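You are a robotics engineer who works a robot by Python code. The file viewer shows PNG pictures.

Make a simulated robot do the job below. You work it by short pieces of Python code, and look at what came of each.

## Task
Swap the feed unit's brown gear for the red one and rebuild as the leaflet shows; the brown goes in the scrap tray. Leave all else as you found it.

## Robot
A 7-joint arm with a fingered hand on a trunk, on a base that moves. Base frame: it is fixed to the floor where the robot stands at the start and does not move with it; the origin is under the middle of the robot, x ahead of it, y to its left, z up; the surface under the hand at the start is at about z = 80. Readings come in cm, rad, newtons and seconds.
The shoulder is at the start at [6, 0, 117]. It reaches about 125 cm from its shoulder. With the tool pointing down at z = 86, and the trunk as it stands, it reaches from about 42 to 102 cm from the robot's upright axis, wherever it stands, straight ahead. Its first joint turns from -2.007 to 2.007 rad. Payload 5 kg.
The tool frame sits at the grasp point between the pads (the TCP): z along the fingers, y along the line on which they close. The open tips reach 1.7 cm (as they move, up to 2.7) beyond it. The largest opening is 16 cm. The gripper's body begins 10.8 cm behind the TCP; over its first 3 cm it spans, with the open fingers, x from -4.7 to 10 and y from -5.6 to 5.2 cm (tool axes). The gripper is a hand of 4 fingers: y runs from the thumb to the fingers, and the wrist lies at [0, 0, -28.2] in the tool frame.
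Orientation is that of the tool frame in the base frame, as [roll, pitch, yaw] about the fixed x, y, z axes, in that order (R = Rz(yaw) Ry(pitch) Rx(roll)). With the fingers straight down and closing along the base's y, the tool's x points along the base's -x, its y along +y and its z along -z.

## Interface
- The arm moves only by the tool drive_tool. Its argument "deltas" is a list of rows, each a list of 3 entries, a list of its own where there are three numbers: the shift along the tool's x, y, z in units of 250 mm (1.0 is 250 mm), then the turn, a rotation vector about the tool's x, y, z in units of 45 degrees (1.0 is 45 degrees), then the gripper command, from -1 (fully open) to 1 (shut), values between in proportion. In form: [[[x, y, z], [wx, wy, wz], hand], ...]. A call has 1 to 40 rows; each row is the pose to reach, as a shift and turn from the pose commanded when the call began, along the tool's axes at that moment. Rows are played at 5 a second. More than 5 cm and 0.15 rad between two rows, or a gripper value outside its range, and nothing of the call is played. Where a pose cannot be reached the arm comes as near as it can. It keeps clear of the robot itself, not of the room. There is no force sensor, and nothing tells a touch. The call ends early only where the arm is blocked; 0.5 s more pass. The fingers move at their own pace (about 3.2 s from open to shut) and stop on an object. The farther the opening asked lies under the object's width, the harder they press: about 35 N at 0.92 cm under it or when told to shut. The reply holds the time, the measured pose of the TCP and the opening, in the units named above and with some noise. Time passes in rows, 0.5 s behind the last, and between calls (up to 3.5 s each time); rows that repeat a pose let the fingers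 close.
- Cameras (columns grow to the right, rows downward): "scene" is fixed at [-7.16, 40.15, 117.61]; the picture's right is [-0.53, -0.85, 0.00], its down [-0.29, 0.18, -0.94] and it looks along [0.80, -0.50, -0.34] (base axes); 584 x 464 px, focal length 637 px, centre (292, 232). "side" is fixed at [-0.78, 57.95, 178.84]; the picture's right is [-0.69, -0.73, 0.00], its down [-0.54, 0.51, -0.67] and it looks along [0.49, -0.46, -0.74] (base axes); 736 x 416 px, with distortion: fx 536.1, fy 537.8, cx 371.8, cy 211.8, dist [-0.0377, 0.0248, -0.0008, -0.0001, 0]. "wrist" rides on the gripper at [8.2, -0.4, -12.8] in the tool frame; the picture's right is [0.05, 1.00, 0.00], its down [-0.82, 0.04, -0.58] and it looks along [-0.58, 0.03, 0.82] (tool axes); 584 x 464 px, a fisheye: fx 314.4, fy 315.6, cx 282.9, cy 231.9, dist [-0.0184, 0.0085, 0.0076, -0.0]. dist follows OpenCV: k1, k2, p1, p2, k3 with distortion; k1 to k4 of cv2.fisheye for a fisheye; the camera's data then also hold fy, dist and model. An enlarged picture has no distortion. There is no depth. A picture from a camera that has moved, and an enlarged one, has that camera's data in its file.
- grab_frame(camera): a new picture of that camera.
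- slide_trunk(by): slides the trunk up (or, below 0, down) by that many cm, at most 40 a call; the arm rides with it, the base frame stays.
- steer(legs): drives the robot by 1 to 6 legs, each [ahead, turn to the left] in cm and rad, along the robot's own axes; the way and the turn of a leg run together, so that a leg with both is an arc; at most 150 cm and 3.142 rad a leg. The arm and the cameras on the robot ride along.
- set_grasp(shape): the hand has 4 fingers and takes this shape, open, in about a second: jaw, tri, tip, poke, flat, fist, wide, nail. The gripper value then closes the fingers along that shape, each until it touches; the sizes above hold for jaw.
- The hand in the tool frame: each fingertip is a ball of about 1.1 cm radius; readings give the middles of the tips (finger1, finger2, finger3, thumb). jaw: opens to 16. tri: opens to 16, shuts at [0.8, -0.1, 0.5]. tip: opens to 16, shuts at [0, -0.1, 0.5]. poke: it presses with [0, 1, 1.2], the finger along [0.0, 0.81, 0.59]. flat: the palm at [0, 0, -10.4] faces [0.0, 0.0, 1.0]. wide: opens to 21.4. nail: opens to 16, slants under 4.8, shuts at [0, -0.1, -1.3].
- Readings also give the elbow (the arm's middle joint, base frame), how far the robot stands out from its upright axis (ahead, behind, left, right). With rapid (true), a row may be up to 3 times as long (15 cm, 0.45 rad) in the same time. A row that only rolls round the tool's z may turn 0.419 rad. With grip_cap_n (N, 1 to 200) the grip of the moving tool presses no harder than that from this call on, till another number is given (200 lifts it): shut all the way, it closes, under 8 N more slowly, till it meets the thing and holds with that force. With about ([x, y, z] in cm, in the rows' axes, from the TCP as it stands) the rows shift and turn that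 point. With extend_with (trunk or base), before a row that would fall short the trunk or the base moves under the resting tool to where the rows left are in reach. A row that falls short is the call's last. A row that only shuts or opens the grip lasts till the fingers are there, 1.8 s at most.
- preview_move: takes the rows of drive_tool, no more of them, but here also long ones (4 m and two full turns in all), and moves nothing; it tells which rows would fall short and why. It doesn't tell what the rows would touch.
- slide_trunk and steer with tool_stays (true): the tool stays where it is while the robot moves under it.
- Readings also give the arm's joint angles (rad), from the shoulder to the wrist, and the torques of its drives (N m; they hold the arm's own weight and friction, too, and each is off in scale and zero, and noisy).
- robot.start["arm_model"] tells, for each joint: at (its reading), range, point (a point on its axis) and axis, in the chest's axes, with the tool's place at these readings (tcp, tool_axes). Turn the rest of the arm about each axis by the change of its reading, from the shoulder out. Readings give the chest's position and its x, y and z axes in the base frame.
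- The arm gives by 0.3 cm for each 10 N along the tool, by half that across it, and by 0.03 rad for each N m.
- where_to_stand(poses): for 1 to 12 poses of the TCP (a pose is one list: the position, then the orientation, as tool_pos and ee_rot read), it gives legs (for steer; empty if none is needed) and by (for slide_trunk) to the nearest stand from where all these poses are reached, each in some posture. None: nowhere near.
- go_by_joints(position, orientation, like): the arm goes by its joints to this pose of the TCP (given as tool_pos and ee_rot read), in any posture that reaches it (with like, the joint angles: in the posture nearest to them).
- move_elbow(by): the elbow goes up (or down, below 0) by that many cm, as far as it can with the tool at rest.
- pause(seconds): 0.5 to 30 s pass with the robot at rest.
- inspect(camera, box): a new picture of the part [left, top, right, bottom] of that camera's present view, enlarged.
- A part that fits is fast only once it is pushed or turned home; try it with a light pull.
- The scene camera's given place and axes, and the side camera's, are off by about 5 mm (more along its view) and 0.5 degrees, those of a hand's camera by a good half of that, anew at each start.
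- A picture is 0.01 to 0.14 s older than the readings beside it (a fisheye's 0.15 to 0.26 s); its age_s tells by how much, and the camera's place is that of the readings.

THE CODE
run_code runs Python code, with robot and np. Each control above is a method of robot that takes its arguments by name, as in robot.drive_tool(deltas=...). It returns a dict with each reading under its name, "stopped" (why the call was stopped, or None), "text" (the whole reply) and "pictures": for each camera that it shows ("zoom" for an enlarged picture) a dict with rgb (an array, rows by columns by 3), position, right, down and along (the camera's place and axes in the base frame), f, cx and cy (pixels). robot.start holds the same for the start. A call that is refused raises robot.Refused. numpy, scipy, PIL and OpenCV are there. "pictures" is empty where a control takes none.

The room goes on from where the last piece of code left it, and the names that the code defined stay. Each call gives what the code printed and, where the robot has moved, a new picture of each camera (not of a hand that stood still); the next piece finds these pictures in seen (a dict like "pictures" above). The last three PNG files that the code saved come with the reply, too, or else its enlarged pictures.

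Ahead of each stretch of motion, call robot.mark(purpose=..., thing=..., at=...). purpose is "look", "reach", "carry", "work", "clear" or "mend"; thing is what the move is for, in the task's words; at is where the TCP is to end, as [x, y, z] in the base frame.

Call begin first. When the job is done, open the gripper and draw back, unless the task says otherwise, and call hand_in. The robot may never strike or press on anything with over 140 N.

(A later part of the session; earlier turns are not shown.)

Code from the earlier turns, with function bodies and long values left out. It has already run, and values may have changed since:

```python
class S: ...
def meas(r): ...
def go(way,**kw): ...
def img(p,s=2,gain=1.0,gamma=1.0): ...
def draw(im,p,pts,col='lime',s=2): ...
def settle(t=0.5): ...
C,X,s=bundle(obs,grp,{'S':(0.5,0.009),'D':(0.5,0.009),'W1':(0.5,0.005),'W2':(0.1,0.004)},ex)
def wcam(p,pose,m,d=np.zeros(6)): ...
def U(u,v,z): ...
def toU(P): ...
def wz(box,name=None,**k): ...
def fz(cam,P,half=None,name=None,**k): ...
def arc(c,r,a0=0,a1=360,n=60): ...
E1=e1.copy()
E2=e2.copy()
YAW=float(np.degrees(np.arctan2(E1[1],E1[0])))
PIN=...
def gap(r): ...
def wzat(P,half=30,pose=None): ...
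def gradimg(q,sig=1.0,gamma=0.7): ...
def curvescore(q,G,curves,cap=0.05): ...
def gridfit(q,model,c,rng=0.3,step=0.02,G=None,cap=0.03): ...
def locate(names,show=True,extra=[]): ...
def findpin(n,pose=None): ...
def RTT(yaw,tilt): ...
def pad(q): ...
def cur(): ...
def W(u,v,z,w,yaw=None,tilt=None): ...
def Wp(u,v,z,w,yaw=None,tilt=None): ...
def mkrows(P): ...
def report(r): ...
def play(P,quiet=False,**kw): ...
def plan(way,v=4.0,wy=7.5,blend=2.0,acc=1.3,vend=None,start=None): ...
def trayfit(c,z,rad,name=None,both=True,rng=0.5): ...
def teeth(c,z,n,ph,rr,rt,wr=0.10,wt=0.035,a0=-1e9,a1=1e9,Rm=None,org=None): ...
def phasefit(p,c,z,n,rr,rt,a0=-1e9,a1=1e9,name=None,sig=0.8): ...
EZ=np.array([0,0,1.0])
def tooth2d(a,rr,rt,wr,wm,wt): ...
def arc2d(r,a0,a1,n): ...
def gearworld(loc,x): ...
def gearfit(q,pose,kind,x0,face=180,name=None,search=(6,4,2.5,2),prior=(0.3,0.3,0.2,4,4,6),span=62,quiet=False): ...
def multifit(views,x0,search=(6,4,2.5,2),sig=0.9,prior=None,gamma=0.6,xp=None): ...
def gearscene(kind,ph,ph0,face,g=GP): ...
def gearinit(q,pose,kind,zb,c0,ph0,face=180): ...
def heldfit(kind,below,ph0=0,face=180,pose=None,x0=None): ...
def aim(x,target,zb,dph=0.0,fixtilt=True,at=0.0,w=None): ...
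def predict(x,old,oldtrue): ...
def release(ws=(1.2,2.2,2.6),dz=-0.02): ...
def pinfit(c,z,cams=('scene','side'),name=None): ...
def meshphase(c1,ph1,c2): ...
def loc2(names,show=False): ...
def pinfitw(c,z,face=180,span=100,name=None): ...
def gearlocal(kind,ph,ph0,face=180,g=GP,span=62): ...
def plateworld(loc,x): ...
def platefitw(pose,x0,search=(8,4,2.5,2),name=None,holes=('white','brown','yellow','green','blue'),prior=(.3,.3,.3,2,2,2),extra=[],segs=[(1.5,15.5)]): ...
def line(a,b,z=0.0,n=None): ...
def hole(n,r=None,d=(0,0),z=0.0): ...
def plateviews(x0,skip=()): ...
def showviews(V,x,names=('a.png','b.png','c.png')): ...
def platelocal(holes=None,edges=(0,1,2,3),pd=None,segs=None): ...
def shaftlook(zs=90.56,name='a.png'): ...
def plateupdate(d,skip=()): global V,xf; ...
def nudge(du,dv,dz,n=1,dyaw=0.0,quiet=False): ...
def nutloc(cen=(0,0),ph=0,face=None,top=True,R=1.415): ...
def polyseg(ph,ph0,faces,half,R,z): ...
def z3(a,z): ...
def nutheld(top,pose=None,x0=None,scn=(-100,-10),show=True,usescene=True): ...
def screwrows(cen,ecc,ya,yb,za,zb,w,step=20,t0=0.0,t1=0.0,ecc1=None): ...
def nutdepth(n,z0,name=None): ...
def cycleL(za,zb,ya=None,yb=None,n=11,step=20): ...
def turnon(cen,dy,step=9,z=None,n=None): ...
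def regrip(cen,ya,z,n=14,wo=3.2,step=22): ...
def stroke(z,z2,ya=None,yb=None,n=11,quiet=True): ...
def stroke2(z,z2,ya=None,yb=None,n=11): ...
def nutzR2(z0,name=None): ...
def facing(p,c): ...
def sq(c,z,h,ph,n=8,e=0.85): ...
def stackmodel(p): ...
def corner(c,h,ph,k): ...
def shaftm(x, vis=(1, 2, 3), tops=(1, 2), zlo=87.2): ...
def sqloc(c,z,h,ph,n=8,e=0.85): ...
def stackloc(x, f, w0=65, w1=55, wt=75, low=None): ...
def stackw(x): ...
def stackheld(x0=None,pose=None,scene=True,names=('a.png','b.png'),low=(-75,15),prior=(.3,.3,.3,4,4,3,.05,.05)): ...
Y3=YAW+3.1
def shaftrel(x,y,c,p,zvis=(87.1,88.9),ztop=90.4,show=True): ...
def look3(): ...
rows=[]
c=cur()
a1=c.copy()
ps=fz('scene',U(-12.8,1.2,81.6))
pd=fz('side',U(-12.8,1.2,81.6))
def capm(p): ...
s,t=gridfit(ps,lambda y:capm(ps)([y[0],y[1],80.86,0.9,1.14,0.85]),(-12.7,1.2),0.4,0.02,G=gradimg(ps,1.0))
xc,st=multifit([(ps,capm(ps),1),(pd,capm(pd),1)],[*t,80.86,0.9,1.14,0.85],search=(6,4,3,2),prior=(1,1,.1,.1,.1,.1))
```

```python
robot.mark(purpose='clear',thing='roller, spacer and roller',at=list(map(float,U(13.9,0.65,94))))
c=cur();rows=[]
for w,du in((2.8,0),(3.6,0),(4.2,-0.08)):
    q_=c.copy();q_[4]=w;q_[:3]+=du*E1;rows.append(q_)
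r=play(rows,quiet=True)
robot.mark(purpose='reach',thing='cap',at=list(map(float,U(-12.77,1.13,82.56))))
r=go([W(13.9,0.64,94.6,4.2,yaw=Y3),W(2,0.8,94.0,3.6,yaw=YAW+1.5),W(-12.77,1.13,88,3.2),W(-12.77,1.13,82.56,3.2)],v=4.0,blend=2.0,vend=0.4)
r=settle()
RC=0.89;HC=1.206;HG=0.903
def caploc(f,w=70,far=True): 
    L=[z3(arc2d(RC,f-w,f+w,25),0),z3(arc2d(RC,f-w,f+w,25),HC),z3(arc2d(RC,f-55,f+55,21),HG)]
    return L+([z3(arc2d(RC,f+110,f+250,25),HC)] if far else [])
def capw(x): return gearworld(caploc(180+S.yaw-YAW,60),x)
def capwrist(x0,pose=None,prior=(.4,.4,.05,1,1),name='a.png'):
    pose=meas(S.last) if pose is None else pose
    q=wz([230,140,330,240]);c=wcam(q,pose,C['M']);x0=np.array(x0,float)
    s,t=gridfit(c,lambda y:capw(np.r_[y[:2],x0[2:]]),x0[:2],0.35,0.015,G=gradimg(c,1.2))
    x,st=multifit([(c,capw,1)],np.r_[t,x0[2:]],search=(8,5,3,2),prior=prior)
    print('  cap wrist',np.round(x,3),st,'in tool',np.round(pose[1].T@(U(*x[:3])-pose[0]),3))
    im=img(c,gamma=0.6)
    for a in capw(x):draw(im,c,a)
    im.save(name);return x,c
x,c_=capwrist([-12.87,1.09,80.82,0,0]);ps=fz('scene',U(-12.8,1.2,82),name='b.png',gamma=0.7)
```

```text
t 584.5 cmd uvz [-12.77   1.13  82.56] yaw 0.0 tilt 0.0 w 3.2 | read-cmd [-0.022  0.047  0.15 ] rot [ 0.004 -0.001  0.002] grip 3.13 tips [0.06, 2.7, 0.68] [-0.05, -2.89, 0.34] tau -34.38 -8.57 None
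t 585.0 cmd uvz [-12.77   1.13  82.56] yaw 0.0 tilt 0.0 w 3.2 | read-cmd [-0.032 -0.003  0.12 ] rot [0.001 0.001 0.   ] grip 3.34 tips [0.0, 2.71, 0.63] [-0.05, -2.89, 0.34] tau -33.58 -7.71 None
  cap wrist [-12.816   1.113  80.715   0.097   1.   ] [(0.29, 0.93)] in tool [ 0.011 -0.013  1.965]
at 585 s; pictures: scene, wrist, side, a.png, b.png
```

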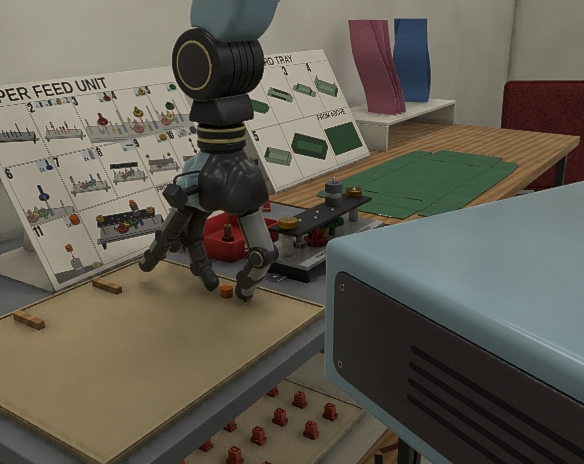

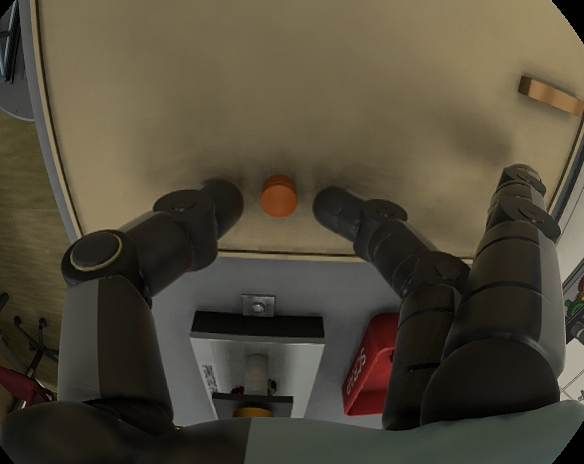

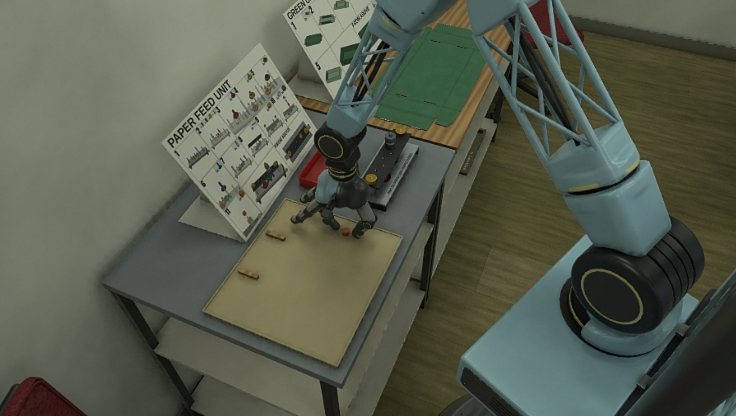

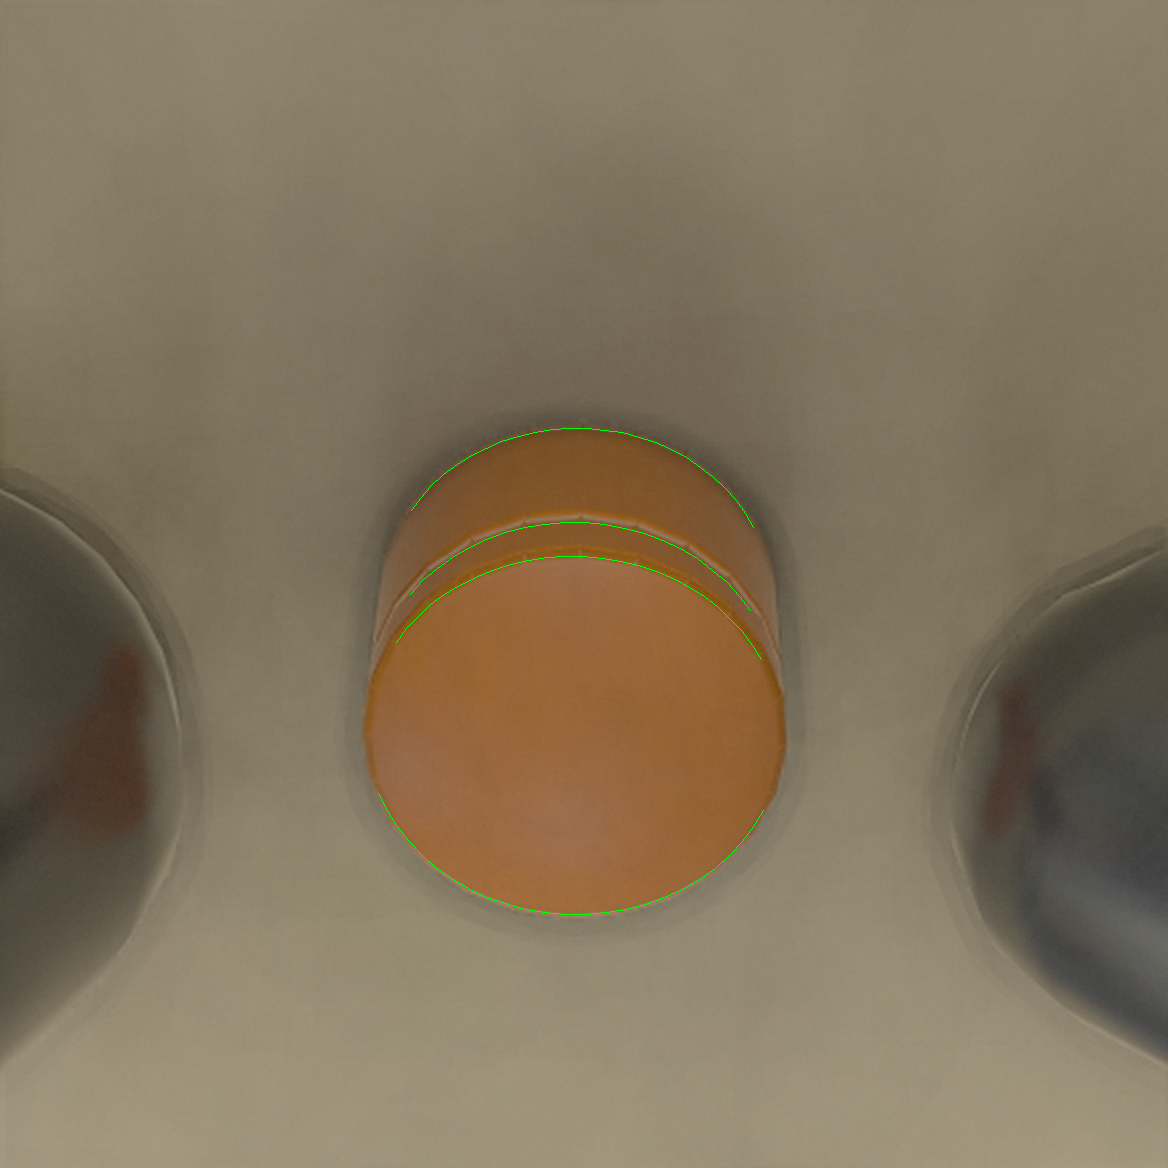

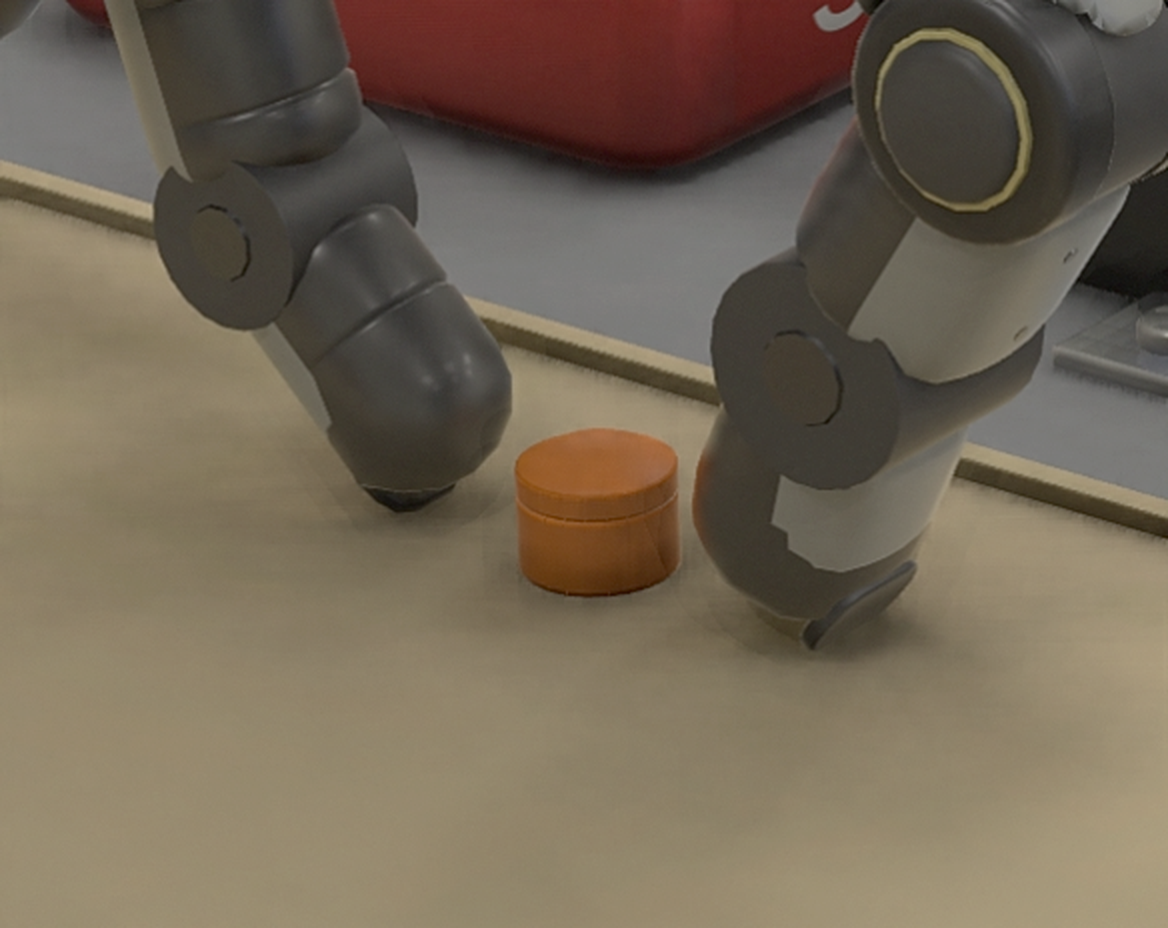

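```python
c=cur();rows=[]
for w,dz in((2.6,-0.02),(2.1,-0.06),(1.7,-0.1),(1.2,-0.1),(0.8,-0.1),(0.8,-0.1),(0.8,-0.1)):
    q_=c.copy();q_[4]=w;q_[:3]+=dz*EZ+0.02*E2;rows.append(q_)
r=play(rows,grip_cap_n=10);r=settle();print(gap(r))
x,c_=capwrist([-12.85,1.1,80.78,0,0],prior=(.4,.4,.05,3,3));ps=fz('scene',U(-12.8,1.2,82),name='b.png',gamma=0.7)
```

```text
t 586.9 cmd uvz [-12.77   1.15  82.46] yaw 0.0 tilt 0.0 w 0.8 | read-cmd [ 0.09  -0.043  0.14 ] rot [ 0.003 -0.003  0.004] grip 2.19 tips [-0.04, 1.56, 0.41] [0.0, -2.01, 0.17] tau -34.32 -9.0 None
t 587.4 cmd uvz [-12.77   1.15  82.46] yaw 0.0 tilt 0.0 w 0.8 | read-cmd [ 0.081 -0.039  0.14 ] rot [ 0.003 -0.003  0.004] grip 2.19 tips [-0.04, 1.56, 0.41] [0.0, -2.01, 0.17] tau -34.22 -7.63 None
3.57
  cap wrist [-12.723   0.964  80.777  -1.347   0.054] [(0.28, 0.85)] in tool [ 0.031 -0.154  1.823]
at 587 s; pictures: scene, wrist, side, a.png, b.png
```

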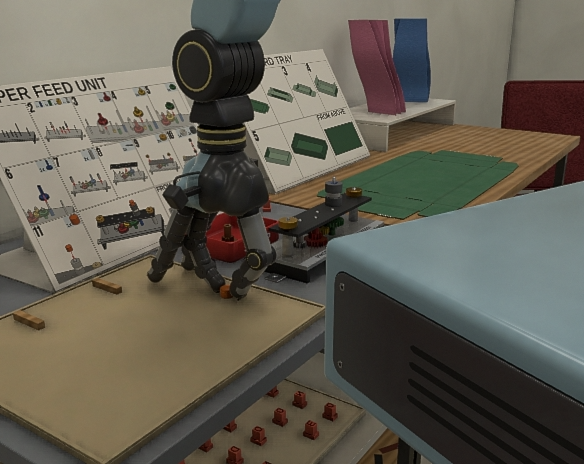

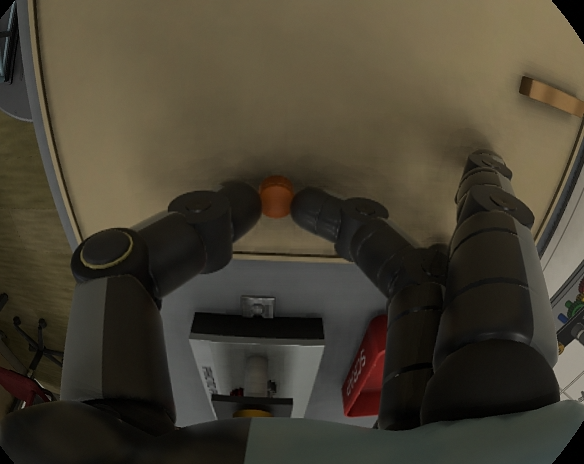

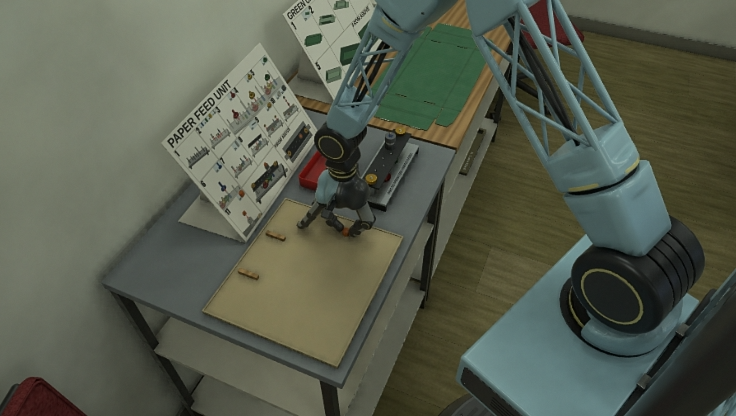

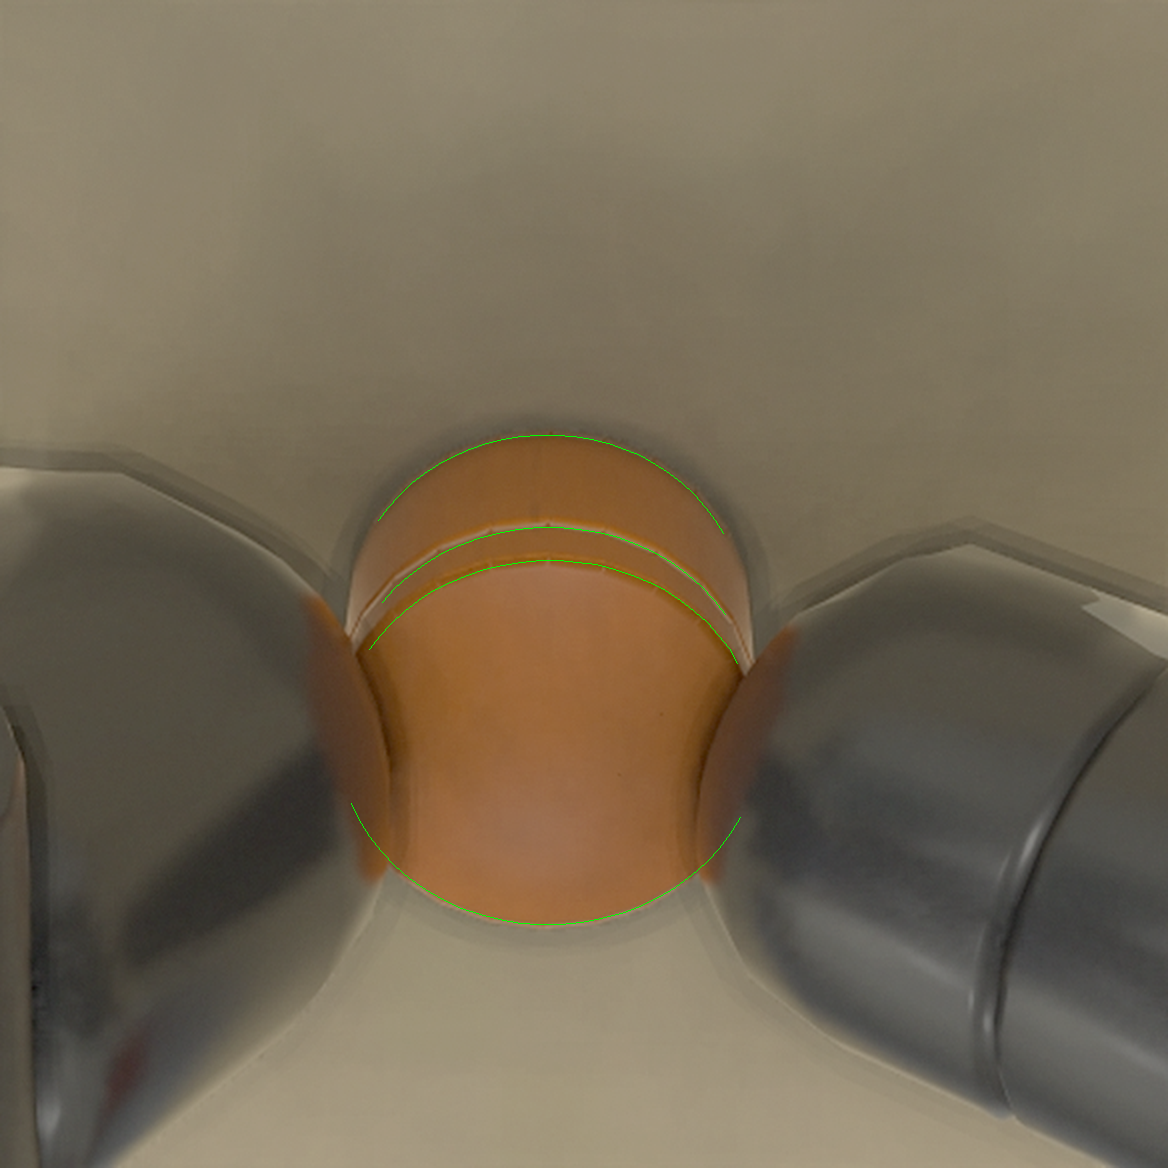

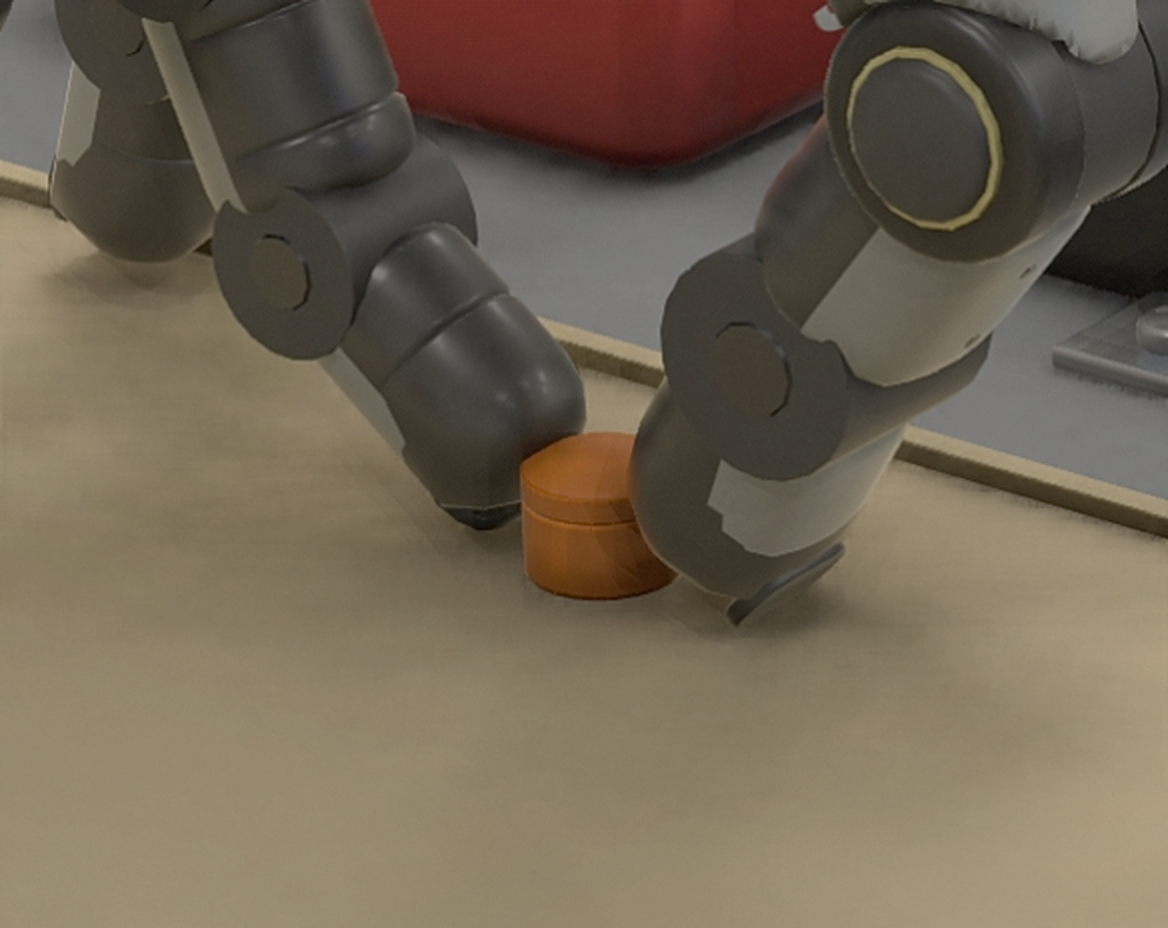

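```python
robot.mark(purpose='carry',thing='cap',at=list(map(float,U(13.9,0.75,92.4))))
c=cur();c[2]+=1.0
r=go([c],v=0.5,acc=0.3);r=settle();print(gap(r))
x,c_=capwrist([-12.8,1.0,toU(meas(r)[0])[2]-1.85,0,0],prior=(.4,.4,.1,5,5));ps=fz('scene',U(-12.8,1.2,82),name='b.png',gamma=0.7)
```

```text
t 588.5 cmd uvz [-12.77   1.15  83.46] yaw 0.0 tilt 0.0 w 0.8 | read-cmd [ 0.032  0.102 -0.1  ] rot [ 0.002 -0.001  0.004] grip 2.11 tips [-0.04, 1.56, 0.41] [0.0, -2.01, 0.17] tau -35.16 -9.31 None
t 589.0 cmd uvz [-12.77   1.15  83.46] yaw 0.0 tilt 0.0 w 0.8 | read-cmd [ 0.032  0.102 -0.11 ] rot [ 0.002 -0.001  0.004] grip 2.11 tips [-0.04, 1.56, 0.41] [0.0, -2.01, 0.17] tau -35.55 -10.02 None
3.57
  cap wrist [-12.881   1.088  81.617  -1.796   0.149] [(0.24, 0.98)] in tool [ 0.141 -0.166  1.733]
at 589 s; pictures: scene, wrist, side, a.png, b.png
```

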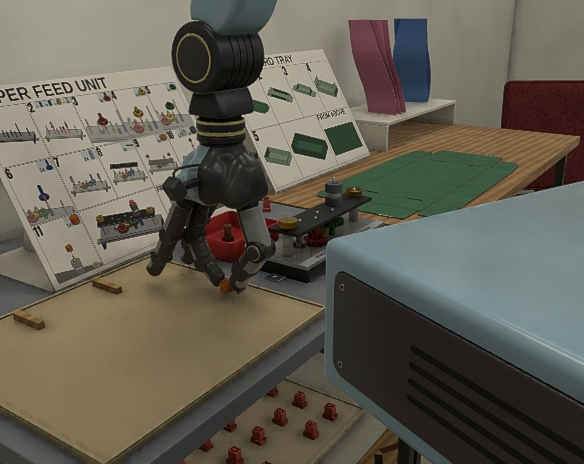

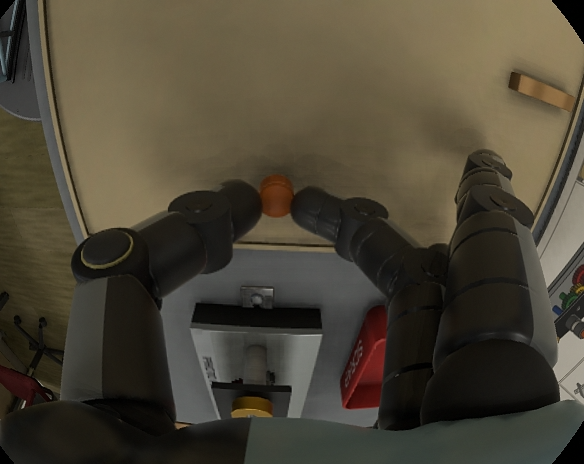

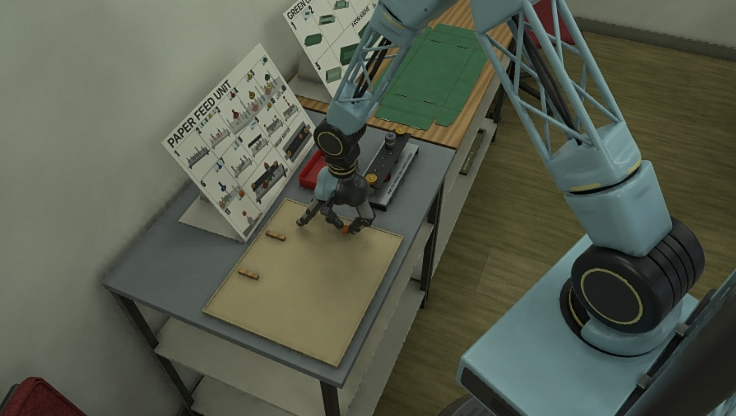

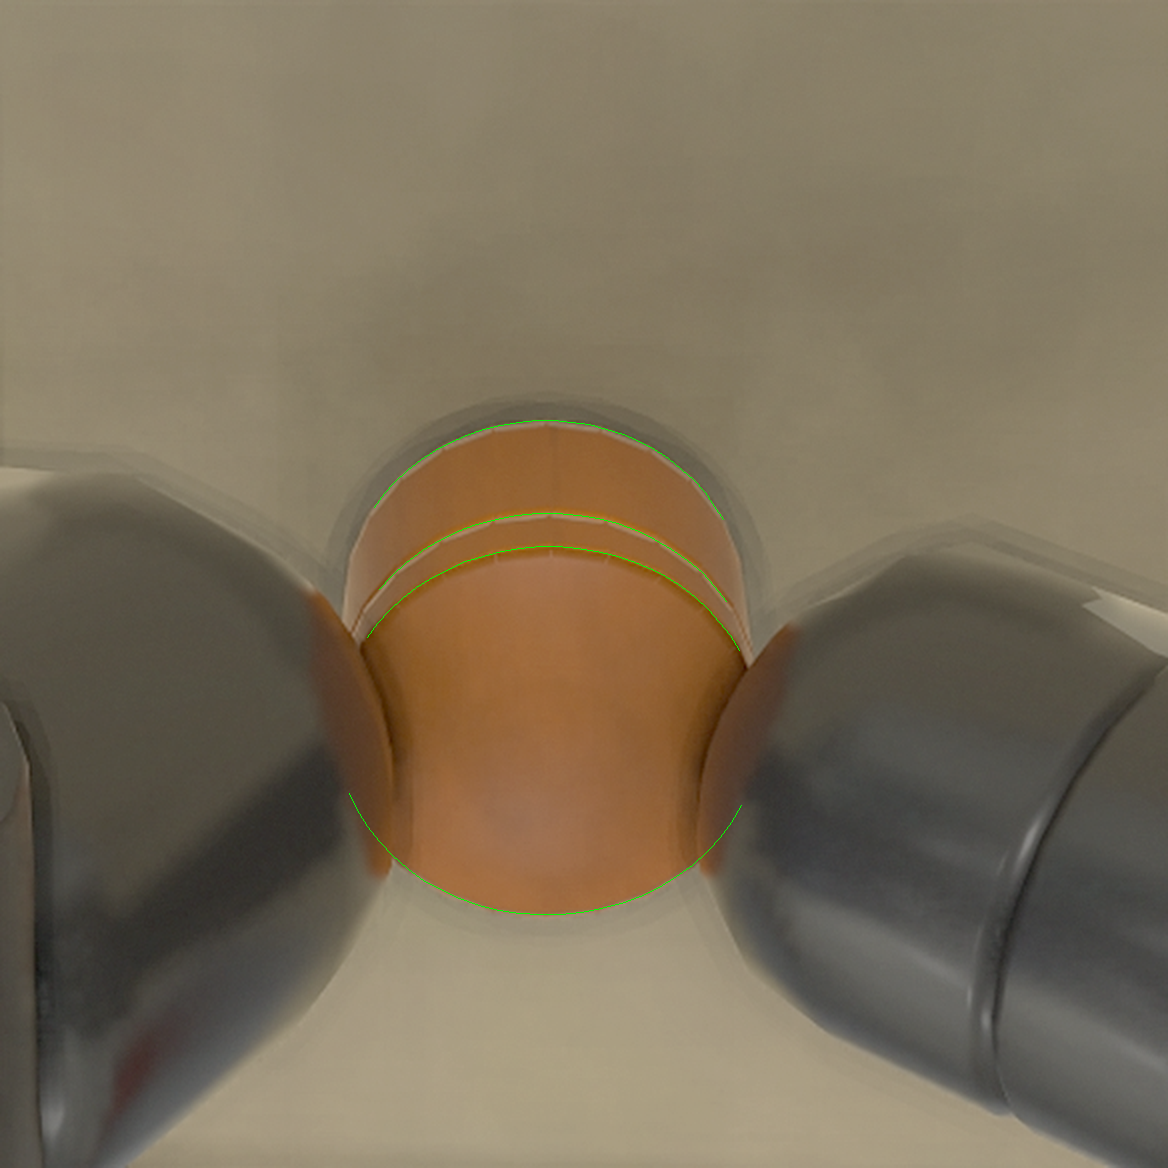

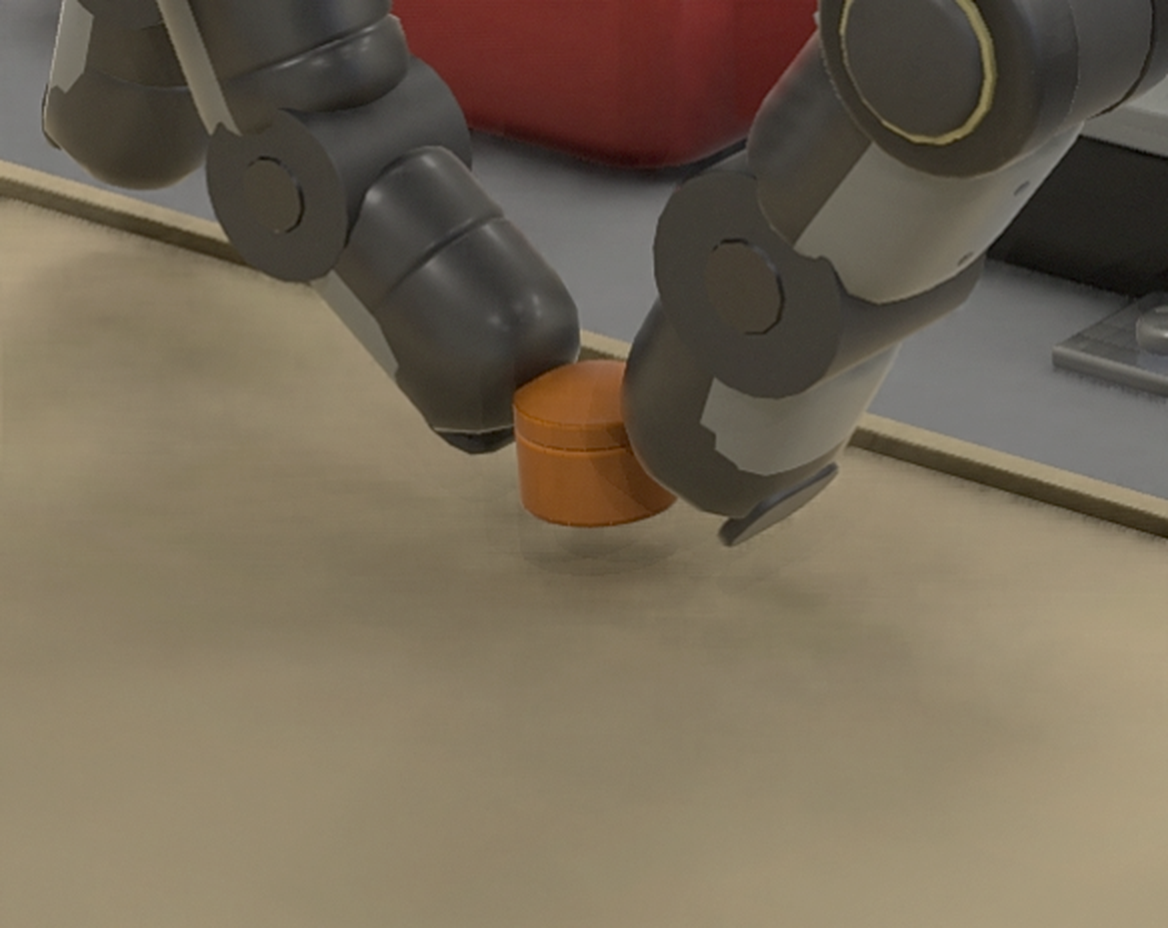

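```python
r=go([W(-11.5,1.1,91.0,0.8),W(3,0.9,94.3,0.8),W(13.85,0.74,94.3,0.8),W(13.85,0.74,93.7,0.8)],v=3.5,acc=0.8,blend=4,vend=0.3);r=settle();print(gap(r))
def caplook(x0=None,pins=('brown','yellow','green'),low=(-75,20)):
    locate(list(pins),show=False);pose=S.true
    if x0 is None: x0=np.r_[toU(pose[0]+pose[1]@CIN[:3]),CIN[3:5]]
    x,c=capwrist(x0,pose=pose,prior=(.4,.4,.05,4,4))
    p=fz('scene',U(13.86,0.62,91.5));f=facing(p,(13.86,0.62));l=np.array([np.sin(np.radians(f)),-np.cos(np.radians(f))])
    ms=lambda y:gearworld([z3(arc2d(RC,f+low[0],f+low[1],25),h) for h in(0,HG,HC)]+[line(arc2d(RC,f-90,f-90,1)[0],arc2d(RC,f-90,f-90,1)[0],n=12)+np.c_[np.zeros((12,2)),np.linspace(0.05,0.8,12)]],y)
    s,t=gridfit(p,lambda y:ms(np.r_[x[:2]+l*y[0],x[2]+y[1],x[3:]]),[0,0],0.25,0.015,G=gradimg(p,1.0))
    y,st=multifit([(p,ms,1)],np.r_[x[:2]+l*t[0],x[2]+t[1],x[3:]],search=(4,3,2),prior=(.03,.03,.1,1.5,1.5));print('  cap scene',np.round(y,3),st)
    pin=np.array(PIN['blue'][:2]);dv=x[1]-pin[1];dl=(y[:2]-pin)@l;print('  cap - pin: du by pins %.3f, by scene %.3f; dv %.3f; lateral %.3f'%(x[0]-pin[0],(dl-dv*l[1])/l[0],dv,dl))
    im=img(p,gamma=0.7)
    for a in ms(y)+[arc(U(*PIN['blue']),0.15)]:draw(im,p,a)
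    im.save('b.png');return x,y
CIN=np.r_[0.1,-0.166,1.78,-1.8,0.1]
x,y=caplook()
```

```text
t 592.7 cmd uvz [13.85  0.74 93.7 ] yaw 0.0 tilt 0.0 w 0.8 | read-cmd [ 0.057 -0.079  0.02 ] rot [ 0.002 -0.001  0.004] grip 1.72 tips [0.05, 1.46, 0.46] [0.02, -1.88, 0.34] tau -39.77 -11.55 None
t 593.2 cmd uvz [13.85  0.74 93.7 ] yaw 0.0 tilt 0.0 w 0.8 | read-cmd [ 0.016 -0.072  0.04 ] rot [ 0.003 -0.003  0.004] grip 1.72 tips [0.05, 1.46, 0.46] [0.02, -1.88, 0.34] tau -38.38 -13.38 None
3.34
locate [('brown', np.float64(1.0), 0.006), ('yellow', np.float64(1.0), 0.006), ('green', np.float64(0.86), 0.015)]
  true tcp [13.868  0.642 93.72 ] true-cmd (uvz) [ 0.018 -0.098  0.02 ] pinch [13.837  0.584 93.22 ] rot [ 0.003 -0.002  0.002]
  cap wrist [13.679  0.519 91.923  0.063 -0.027] [(0.25, 0.99)] in tool [ 0.186 -0.13   1.797]
  cap scene [13.695  0.51  91.854  0.332 -0.915] [(0.21, 0.93)]
  cap - pin: du by pins -0.179, by scene -0.148; dv -0.104; lateral -0.014
at 593 s; pictures: scene, wrist, side, a.png, b.png
```

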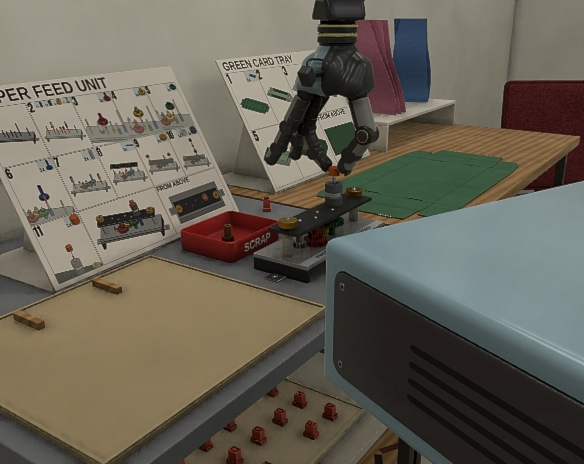

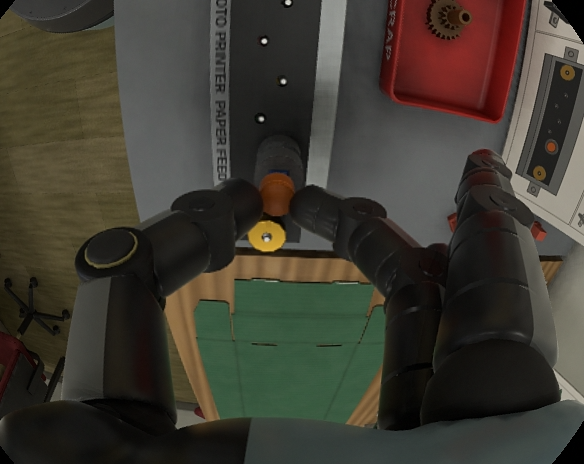

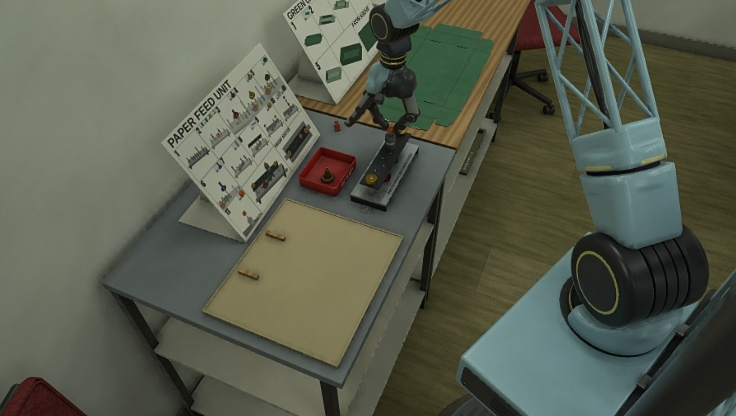

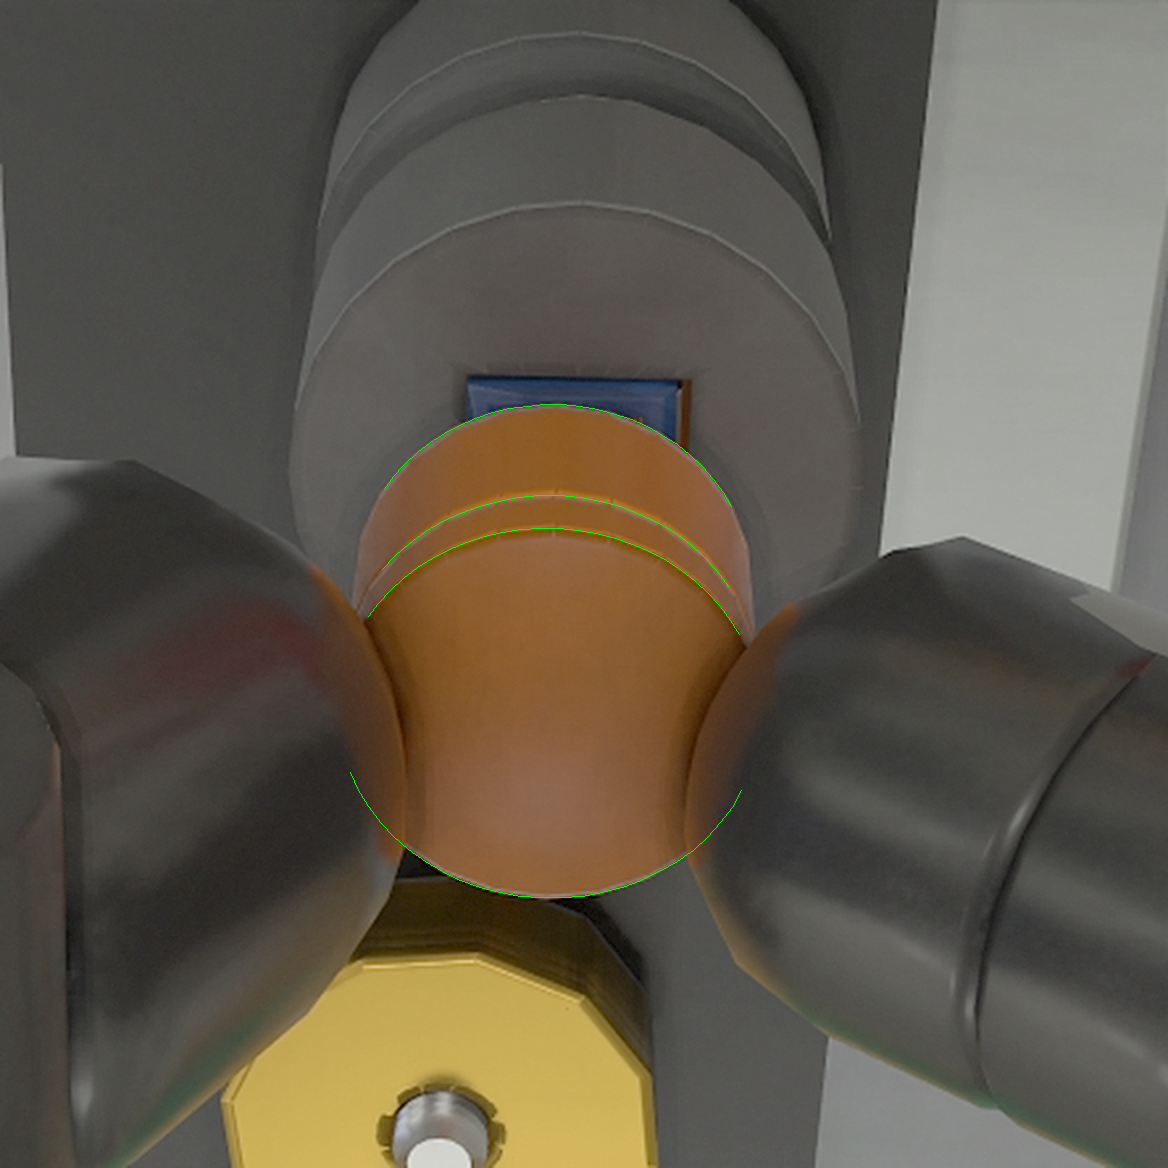

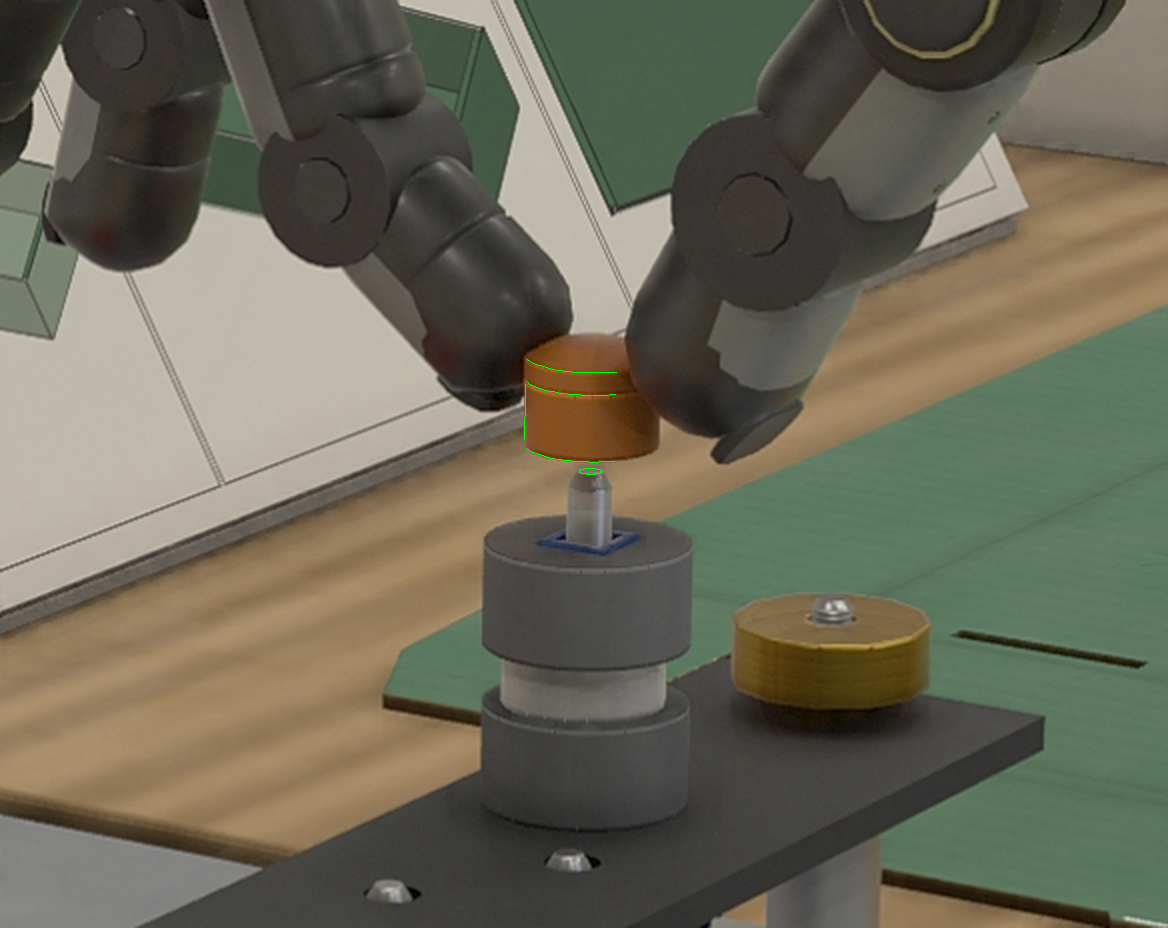

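```python
c=cur();rows=[]
for du,dv,dz in((0.09,0.05,-0.12),(0.13,0.075,-0.28),(0.13,0.075,-0.42),(0.13,0.075,-0.5)):
    q_=c.copy();q_[:3]+=du*E1+dv*E2+dz*EZ;rows.append(q_)
r=play(rows);r=settle();print(gap(r))
CIN=np.r_[0.16,-0.13,1.85,0.1,-0.4]
x,y=caplook()
```

```text
t 594.1 cmd uvz [13.98   0.815 93.2  ] yaw 0.0 tilt 0.0 w 0.8 | read-cmd [-0.01  -0.007  0.03 ] rot [ 0.002 -0.001  0.004] grip 1.72 tips [0.05, 1.46, 0.46] [0.02, -1.88, 0.34] tau -40.42 -12.92 None
t 594.6 cmd uvz [13.98   0.815 93.2  ] yaw 0.0 tilt 0.0 w 0.8 | read-cmd [ 0.003 -0.001  0.04 ] rot [ 0.003 -0.003  0.004] grip 1.72 tips [0.05, 1.46, 0.46] [0.02, -1.88, 0.34] tau -39.59 -12.29 None
3.34
locate [('brown', np.float64(1.0), 0.002), ('yellow', np.float64(1.0), 0.005), ('green', np.float64(0.89), 0.005)]
  true tcp [14.026  0.793 93.141] true-cmd (uvz) [ 0.046 -0.022 -0.059] pinch [13.995  0.735 92.64 ] rot [ 0.003 -0.003  0.004]
  cap wrist [13.835  0.668 91.347  0.006 -0.012] [(0.23, 0.98)] in tool [ 0.189 -0.131  1.793]
  cap scene [13.848  0.646 91.317  0.876 -1.148] [(0.04, 0.87)]
  cap - pin: du by pins -0.023, by scene 0.027; dv 0.046; lateral 0.026
at 595 s; pictures: scene, wrist, side, a.png, b.png
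```

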